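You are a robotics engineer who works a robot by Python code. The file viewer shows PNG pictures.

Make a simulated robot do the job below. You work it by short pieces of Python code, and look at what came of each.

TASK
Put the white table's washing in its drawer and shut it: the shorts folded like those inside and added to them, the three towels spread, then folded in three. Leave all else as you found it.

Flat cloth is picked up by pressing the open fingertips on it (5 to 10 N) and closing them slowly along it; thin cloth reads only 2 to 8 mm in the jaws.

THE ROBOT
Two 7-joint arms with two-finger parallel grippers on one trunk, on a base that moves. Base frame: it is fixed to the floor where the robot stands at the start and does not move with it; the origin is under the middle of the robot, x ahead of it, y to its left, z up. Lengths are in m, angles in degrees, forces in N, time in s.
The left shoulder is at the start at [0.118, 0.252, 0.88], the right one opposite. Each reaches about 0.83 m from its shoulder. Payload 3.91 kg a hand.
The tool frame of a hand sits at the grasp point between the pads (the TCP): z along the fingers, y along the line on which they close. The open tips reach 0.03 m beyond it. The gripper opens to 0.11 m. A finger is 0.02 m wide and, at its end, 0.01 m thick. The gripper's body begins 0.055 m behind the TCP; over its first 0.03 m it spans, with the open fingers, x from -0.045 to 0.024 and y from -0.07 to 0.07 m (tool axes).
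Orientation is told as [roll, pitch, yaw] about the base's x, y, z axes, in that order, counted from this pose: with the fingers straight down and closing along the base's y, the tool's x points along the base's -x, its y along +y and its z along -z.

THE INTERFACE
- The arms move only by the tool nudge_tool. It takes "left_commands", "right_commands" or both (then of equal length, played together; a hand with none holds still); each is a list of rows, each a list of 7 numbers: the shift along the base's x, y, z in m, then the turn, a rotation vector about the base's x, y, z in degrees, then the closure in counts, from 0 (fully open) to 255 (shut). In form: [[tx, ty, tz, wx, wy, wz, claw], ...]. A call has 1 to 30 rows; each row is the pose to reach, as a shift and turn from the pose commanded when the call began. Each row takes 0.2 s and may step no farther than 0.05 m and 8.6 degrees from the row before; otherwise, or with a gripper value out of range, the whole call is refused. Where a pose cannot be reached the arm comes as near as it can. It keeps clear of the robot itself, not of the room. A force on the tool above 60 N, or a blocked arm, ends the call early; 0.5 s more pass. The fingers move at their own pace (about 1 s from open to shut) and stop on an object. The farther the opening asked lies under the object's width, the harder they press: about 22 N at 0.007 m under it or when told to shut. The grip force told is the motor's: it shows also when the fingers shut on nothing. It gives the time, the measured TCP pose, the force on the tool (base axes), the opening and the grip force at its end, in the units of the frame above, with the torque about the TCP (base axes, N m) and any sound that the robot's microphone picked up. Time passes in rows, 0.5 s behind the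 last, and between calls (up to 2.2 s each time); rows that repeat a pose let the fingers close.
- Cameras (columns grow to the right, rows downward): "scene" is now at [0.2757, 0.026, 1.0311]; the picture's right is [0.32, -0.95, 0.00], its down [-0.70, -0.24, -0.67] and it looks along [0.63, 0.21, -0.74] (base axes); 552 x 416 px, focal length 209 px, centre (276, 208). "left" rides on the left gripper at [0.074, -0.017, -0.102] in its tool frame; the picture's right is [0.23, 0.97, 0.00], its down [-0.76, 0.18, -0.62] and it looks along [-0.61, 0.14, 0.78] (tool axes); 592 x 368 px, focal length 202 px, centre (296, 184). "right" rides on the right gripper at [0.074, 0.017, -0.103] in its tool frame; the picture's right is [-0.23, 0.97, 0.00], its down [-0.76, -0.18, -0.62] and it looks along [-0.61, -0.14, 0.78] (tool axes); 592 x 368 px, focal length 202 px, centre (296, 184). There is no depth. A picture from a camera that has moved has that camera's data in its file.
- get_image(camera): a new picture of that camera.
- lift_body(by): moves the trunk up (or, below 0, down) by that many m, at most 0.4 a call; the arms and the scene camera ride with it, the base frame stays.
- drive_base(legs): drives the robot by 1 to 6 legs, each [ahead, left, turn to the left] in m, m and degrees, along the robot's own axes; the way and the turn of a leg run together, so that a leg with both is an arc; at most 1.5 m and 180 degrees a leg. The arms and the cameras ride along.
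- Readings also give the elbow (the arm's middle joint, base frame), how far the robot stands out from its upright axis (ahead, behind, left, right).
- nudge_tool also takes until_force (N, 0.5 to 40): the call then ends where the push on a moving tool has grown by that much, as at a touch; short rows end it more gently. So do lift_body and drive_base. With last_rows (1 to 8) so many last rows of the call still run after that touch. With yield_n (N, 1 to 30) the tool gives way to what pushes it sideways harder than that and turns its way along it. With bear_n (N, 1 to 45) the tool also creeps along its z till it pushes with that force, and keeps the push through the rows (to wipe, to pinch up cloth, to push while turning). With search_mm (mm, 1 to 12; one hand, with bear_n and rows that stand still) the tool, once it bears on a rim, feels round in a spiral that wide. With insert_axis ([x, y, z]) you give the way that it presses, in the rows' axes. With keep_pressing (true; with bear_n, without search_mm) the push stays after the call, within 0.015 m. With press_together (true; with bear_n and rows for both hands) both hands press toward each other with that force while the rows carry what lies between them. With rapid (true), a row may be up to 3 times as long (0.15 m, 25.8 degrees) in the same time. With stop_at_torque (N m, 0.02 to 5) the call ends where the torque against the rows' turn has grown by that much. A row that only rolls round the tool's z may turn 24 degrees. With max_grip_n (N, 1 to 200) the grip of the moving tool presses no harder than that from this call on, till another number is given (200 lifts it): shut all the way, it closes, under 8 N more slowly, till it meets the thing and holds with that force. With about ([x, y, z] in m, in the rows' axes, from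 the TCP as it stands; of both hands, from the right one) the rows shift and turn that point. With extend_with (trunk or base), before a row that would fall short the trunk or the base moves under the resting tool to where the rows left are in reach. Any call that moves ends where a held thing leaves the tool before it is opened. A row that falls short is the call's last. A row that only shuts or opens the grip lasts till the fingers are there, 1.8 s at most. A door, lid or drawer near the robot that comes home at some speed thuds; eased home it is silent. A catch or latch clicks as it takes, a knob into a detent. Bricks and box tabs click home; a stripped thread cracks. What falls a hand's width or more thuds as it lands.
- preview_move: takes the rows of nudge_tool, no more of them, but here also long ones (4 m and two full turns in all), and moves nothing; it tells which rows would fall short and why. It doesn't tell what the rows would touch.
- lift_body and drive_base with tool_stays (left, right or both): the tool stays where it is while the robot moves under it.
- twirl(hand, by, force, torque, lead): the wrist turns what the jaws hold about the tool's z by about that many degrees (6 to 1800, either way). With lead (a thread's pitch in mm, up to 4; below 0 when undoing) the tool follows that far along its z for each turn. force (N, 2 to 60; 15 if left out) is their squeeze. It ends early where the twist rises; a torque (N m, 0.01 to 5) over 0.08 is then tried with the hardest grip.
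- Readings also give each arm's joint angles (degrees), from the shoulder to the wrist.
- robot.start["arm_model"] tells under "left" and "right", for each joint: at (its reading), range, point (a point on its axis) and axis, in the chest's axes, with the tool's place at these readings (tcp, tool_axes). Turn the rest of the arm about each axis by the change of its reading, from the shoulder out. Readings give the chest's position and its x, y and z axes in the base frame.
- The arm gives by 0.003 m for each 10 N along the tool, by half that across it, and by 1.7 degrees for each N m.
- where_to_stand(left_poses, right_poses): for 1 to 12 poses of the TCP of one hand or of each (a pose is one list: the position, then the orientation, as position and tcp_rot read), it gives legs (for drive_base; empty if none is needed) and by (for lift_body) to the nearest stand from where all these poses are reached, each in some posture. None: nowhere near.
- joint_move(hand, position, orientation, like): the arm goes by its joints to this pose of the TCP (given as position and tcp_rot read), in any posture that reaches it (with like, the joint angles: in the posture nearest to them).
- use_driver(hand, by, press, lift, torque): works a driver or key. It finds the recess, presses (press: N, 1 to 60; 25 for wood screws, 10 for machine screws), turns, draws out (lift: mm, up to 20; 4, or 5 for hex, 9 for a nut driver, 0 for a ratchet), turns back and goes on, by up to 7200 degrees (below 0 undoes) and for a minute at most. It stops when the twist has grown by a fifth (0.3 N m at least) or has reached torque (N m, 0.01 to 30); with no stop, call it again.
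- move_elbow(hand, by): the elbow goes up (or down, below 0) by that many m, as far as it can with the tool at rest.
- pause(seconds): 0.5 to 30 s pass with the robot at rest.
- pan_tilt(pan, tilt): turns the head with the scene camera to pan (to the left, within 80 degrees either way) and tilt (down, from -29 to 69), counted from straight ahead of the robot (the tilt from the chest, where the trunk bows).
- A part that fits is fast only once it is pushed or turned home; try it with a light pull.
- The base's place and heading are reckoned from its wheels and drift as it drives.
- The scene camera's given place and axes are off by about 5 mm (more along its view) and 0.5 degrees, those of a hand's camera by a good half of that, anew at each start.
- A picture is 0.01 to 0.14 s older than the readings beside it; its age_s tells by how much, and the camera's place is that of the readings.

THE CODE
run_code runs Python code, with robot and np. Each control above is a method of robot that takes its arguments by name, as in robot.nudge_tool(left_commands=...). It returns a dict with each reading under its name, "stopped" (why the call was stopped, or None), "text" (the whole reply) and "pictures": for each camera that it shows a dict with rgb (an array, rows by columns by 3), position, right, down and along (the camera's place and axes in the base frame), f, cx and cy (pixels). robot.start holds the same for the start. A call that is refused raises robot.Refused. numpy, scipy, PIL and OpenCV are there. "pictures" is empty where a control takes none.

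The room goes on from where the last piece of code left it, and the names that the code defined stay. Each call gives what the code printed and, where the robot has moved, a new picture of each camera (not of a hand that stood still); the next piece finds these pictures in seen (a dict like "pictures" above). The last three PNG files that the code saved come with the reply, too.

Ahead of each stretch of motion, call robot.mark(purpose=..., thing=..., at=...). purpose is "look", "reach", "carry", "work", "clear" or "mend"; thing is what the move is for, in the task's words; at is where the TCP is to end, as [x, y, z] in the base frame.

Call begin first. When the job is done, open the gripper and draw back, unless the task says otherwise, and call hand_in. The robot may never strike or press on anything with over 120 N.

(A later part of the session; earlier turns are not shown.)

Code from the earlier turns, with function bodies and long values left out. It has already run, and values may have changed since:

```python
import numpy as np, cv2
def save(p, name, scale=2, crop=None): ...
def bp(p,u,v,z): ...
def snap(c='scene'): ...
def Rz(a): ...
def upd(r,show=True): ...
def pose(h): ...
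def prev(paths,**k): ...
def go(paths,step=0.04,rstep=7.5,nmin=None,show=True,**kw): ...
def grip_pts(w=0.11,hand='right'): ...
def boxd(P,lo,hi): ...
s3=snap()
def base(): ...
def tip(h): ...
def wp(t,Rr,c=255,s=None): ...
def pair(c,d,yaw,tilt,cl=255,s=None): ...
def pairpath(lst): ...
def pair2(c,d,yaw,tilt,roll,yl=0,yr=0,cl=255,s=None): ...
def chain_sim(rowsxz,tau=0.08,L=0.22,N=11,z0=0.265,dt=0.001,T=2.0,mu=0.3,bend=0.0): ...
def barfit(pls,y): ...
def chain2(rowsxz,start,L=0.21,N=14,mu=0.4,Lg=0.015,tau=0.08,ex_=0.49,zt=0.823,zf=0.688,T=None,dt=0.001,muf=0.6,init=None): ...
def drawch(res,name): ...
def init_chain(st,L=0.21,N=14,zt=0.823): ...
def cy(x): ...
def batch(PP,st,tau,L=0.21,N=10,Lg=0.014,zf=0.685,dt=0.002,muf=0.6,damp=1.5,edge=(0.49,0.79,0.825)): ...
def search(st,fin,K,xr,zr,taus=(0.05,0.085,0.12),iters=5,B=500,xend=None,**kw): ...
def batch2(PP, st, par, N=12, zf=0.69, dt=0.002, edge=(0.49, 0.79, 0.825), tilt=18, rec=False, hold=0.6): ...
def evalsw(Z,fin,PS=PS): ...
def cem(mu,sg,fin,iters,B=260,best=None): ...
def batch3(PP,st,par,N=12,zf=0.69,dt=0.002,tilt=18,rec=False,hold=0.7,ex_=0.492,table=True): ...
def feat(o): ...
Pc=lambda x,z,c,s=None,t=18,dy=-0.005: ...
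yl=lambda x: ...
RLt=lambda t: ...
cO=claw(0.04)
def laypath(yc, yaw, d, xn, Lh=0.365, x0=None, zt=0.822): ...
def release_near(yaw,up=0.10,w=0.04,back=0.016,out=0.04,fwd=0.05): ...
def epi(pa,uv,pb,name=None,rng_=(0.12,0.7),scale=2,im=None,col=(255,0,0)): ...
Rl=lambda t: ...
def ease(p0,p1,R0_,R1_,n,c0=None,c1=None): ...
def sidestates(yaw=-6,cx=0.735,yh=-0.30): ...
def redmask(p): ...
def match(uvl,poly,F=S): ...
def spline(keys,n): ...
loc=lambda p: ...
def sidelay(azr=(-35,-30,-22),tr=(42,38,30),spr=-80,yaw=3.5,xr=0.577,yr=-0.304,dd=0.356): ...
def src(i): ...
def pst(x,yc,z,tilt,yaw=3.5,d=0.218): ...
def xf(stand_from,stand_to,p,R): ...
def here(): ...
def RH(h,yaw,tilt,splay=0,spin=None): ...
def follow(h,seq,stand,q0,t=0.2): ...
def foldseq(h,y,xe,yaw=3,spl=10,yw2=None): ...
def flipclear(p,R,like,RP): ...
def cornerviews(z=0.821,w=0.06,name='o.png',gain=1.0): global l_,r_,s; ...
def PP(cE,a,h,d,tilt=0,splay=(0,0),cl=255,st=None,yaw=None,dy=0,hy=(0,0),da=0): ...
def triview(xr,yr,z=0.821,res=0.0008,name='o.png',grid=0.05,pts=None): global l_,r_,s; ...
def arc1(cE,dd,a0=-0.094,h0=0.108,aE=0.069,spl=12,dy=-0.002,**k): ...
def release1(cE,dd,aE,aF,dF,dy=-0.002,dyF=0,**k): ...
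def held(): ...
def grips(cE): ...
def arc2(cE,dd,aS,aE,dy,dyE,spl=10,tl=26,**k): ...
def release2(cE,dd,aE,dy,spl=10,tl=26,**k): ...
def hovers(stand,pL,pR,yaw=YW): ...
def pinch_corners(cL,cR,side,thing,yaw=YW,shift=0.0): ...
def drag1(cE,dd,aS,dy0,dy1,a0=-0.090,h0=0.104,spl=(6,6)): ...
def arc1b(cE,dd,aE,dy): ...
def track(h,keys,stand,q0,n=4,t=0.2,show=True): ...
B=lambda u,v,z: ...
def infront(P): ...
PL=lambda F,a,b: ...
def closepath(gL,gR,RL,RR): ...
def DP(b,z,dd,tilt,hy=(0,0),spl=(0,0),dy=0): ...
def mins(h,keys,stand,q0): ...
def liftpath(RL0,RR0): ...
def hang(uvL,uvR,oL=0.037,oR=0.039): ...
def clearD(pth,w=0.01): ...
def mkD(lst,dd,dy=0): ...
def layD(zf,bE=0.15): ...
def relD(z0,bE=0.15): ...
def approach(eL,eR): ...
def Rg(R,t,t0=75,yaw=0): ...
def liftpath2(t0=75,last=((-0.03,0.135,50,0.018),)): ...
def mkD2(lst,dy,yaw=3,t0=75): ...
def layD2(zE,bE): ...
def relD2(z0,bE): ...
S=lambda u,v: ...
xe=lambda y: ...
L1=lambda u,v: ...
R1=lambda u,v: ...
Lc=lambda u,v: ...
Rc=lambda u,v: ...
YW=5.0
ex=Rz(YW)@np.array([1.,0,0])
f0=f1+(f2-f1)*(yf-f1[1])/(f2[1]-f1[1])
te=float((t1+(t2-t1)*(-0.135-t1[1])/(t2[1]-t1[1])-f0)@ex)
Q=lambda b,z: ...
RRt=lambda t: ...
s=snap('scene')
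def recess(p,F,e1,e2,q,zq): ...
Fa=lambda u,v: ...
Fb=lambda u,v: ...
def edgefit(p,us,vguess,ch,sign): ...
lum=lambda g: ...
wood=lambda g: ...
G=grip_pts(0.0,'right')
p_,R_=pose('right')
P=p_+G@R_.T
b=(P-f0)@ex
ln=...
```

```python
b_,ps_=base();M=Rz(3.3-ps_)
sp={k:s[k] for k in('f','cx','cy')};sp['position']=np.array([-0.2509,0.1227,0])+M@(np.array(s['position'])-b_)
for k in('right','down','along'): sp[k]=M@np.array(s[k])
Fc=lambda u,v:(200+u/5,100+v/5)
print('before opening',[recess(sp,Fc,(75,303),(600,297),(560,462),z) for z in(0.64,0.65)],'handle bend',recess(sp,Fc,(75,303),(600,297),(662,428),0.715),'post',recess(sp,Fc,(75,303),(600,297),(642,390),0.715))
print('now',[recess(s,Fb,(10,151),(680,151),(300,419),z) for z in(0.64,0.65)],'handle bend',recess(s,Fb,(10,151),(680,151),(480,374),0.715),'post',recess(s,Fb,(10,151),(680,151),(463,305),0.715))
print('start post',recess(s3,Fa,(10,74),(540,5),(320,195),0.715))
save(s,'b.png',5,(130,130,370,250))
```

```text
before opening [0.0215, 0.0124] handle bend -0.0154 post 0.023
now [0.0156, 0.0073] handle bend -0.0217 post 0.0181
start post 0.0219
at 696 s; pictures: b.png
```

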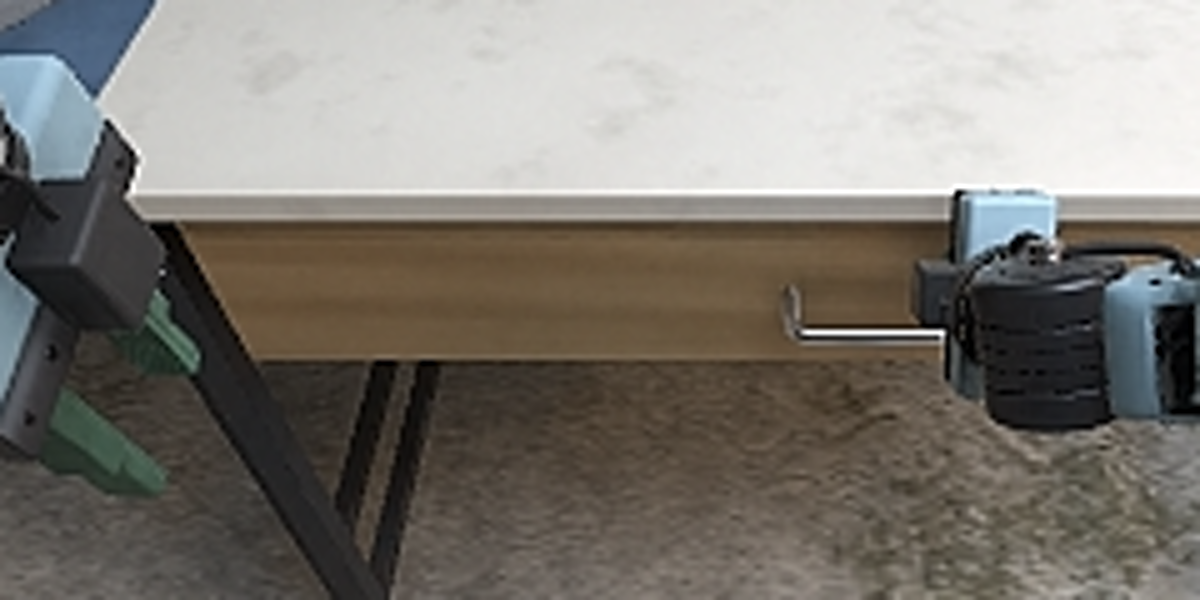

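```python
b0=float((tip('right')-f0)@ex)
ds=np.cumsum([0.0015]*12)
r=upd(robot.nudge_tool(right_commands=[[*map(float,ex*d_),0,0,0,255] for d_ in ds],until_force=20))
print(b0,(tip('right')-f0)@ex);print(r.get('heard'))
s=snap('scene');save(s,'b.png',5,(130,130,370,250))
```

```text
STOPPED: stopped in row 8 (right hand): the force on the tool changed by as much as was asked; the commanded pose now lies on the row's line, as far along as the tool got
  l [0.2252, 0.2094, 0.9592] [10.1, -0.1, -84.7] F [-0.8, 0.0, 0.1] w 0.0402 g 0.0 q [136.4, 53.0, -96.4, 126.6, 91.7, -86.3, -16.8] el [0.049, 0.48, 1.143]
  r [0.4928, -0.1387, 0.7728] [-53.4, 0.2, 94.9] F [-7.1, -2.8, 2.8] w 0.0 g 17.1 q [112.3, 28.3, -113.2, 88.4, 19.6, -54.3, 9.3] el [0.2162, -0.3941, 1.029]
  > right joints allow a turn about the tool's z of: [260.0, -210.0]
  > robot x, y, heading: [-0.195, -0.0473, 5.3]
  > stops so far: 3
  > stopped in row 8 (right hand): the force on the tool changed by as much as was asked; the commanded pose now lies on the row's line, as far along as the tool got
0.33121043169439085 0.3311720936284586
None
at 698 s; pictures: scene, b.png
```

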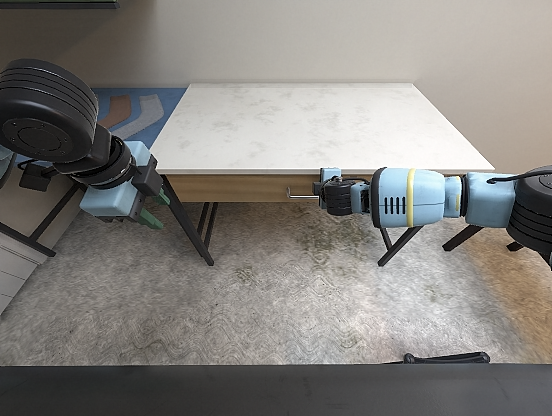

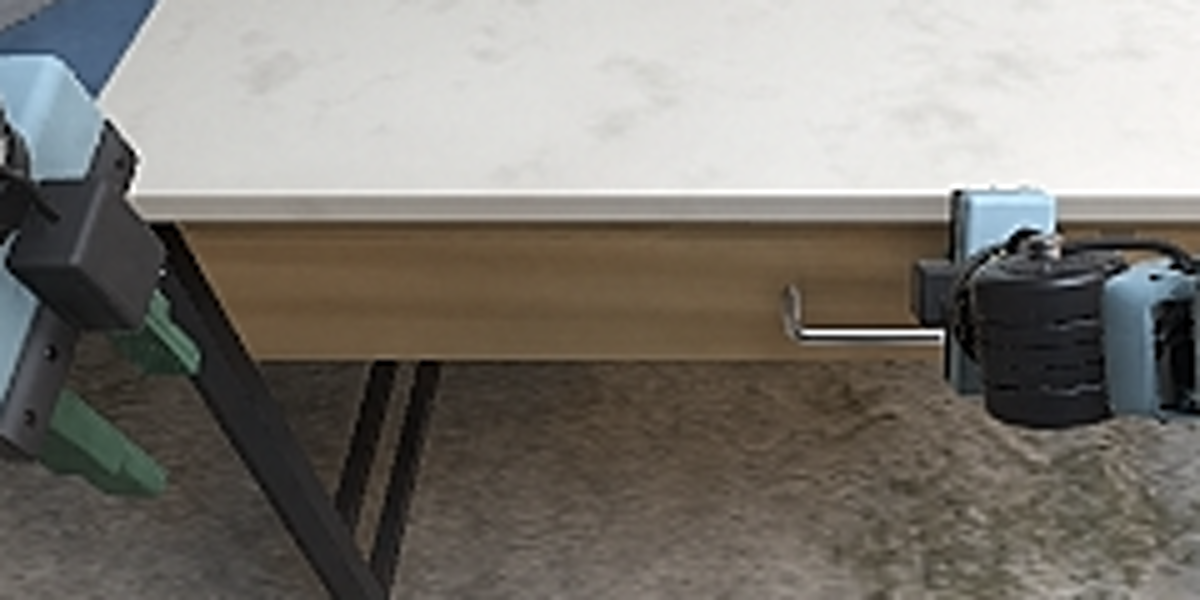

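```python
t0=tip('right');R0_=pose('right')[1]
K=spline([(0,t0,R0_),(0.3,t0-ex*0.07+[0,-0.005,0.025],RH('right',YW,48)),(1,np.array([0.27,-0.23,0.92]),RH('right',YW,12))],13)
pr=[wp(p,R,255 if i<3 else 255*(1-(i-2)/10),0.05) for i,(p,R) in enumerate(K)]
pl=[wp(tip('left'),pose('left')[1],cO*(1-(i+1)/13),0.05) for i in range(13)]
pth={'left':pl,'right':pr};o=prev(pth)
if 'every row is in reach' in o['text']:
    robot.mark(purpose='clear',thing='drawer',at=pr[-1][0].tolist())
    r=go(pth)
s=snap('scene');save(s,'s.png',2)
```

```text
rows 13
every row is in reach
  l [0.2242, 0.2093, 0.9599] [10.0, -0.3, -84.8] F [-1.0, 0.0, 0.1] w 0.11 g 0.1 q [136.5, 53.2, -96.2, 126.9, 91.8, -86.3, -16.7] el [0.0481, 0.4799, 1.1442]
  r [0.2661, -0.2303, 0.9479] [-12.8, -0.4, 95.1] F [-0.1, -0.3, -0.5] w 0.11 g 0.0 q [142.0, 55.7, -104.9, 129.4, 88.8, -80.5, -16.4] el [0.1281, -0.5281, 1.1559]
  > left joints allow a turn about the tool's z of: [150.0, -190.0]
  > right joints allow a turn about the tool's z of: [180.0, -150.0]
  > robot x, y, heading: [-0.1952, -0.0474, 5.3]
  > stops so far: 3
at 702 s; pictures: scene, right, left, s.png
```

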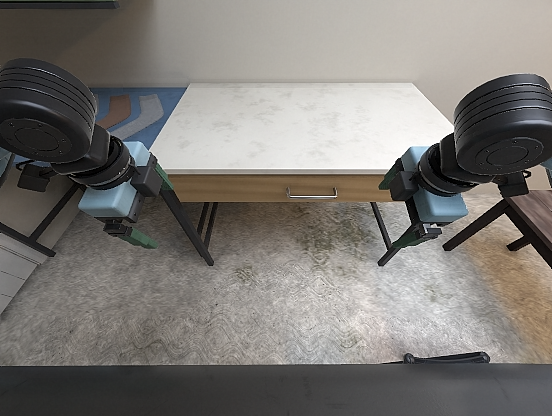

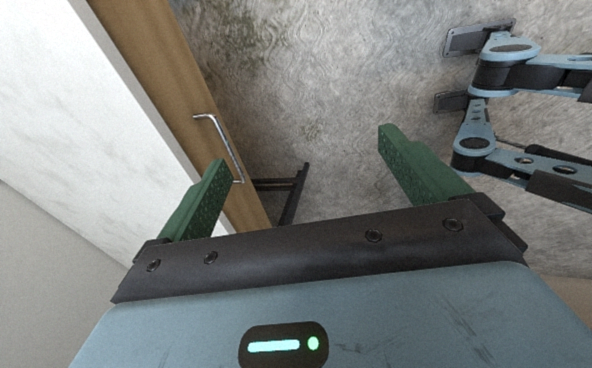

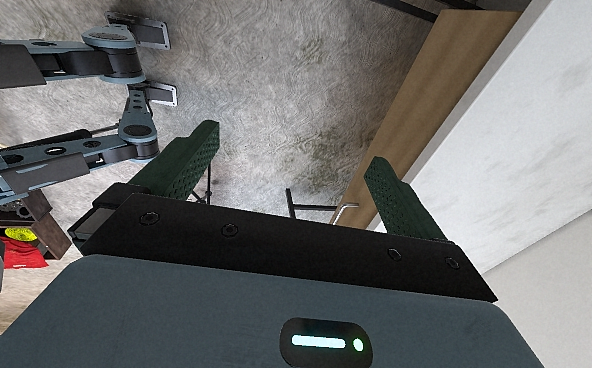

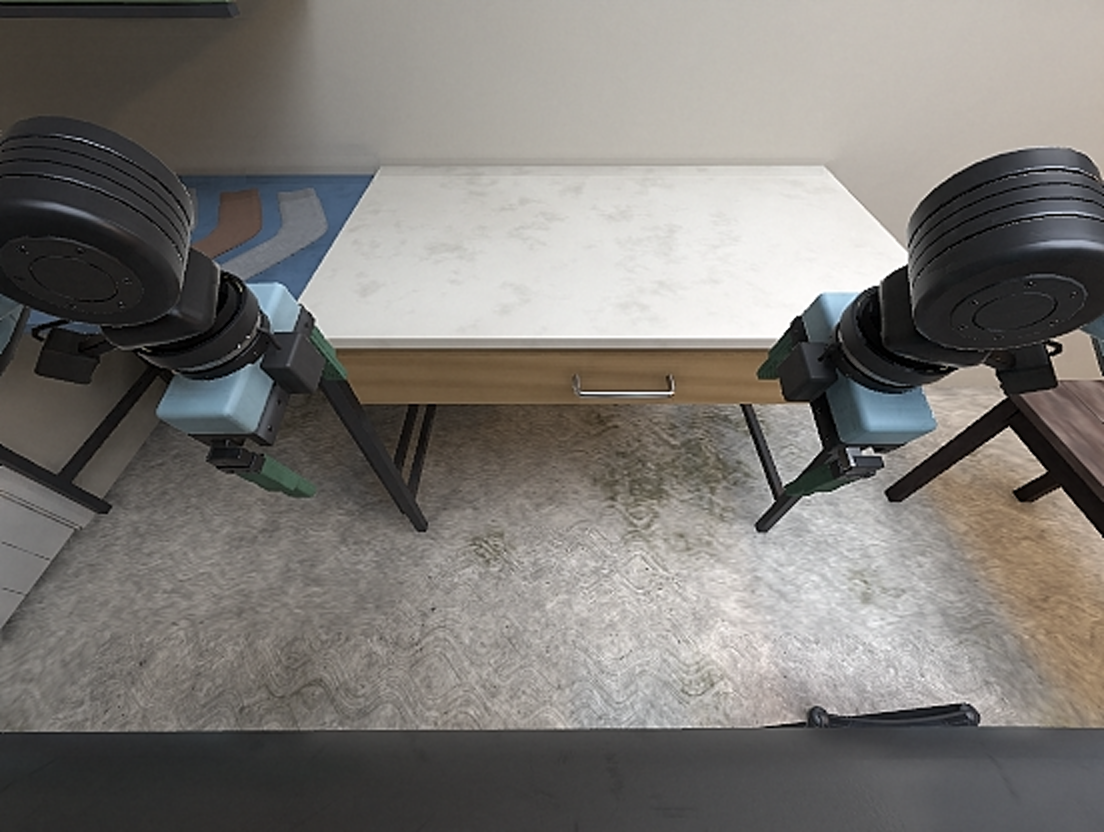

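Request:
hand_in()

```text
Handed in.
```

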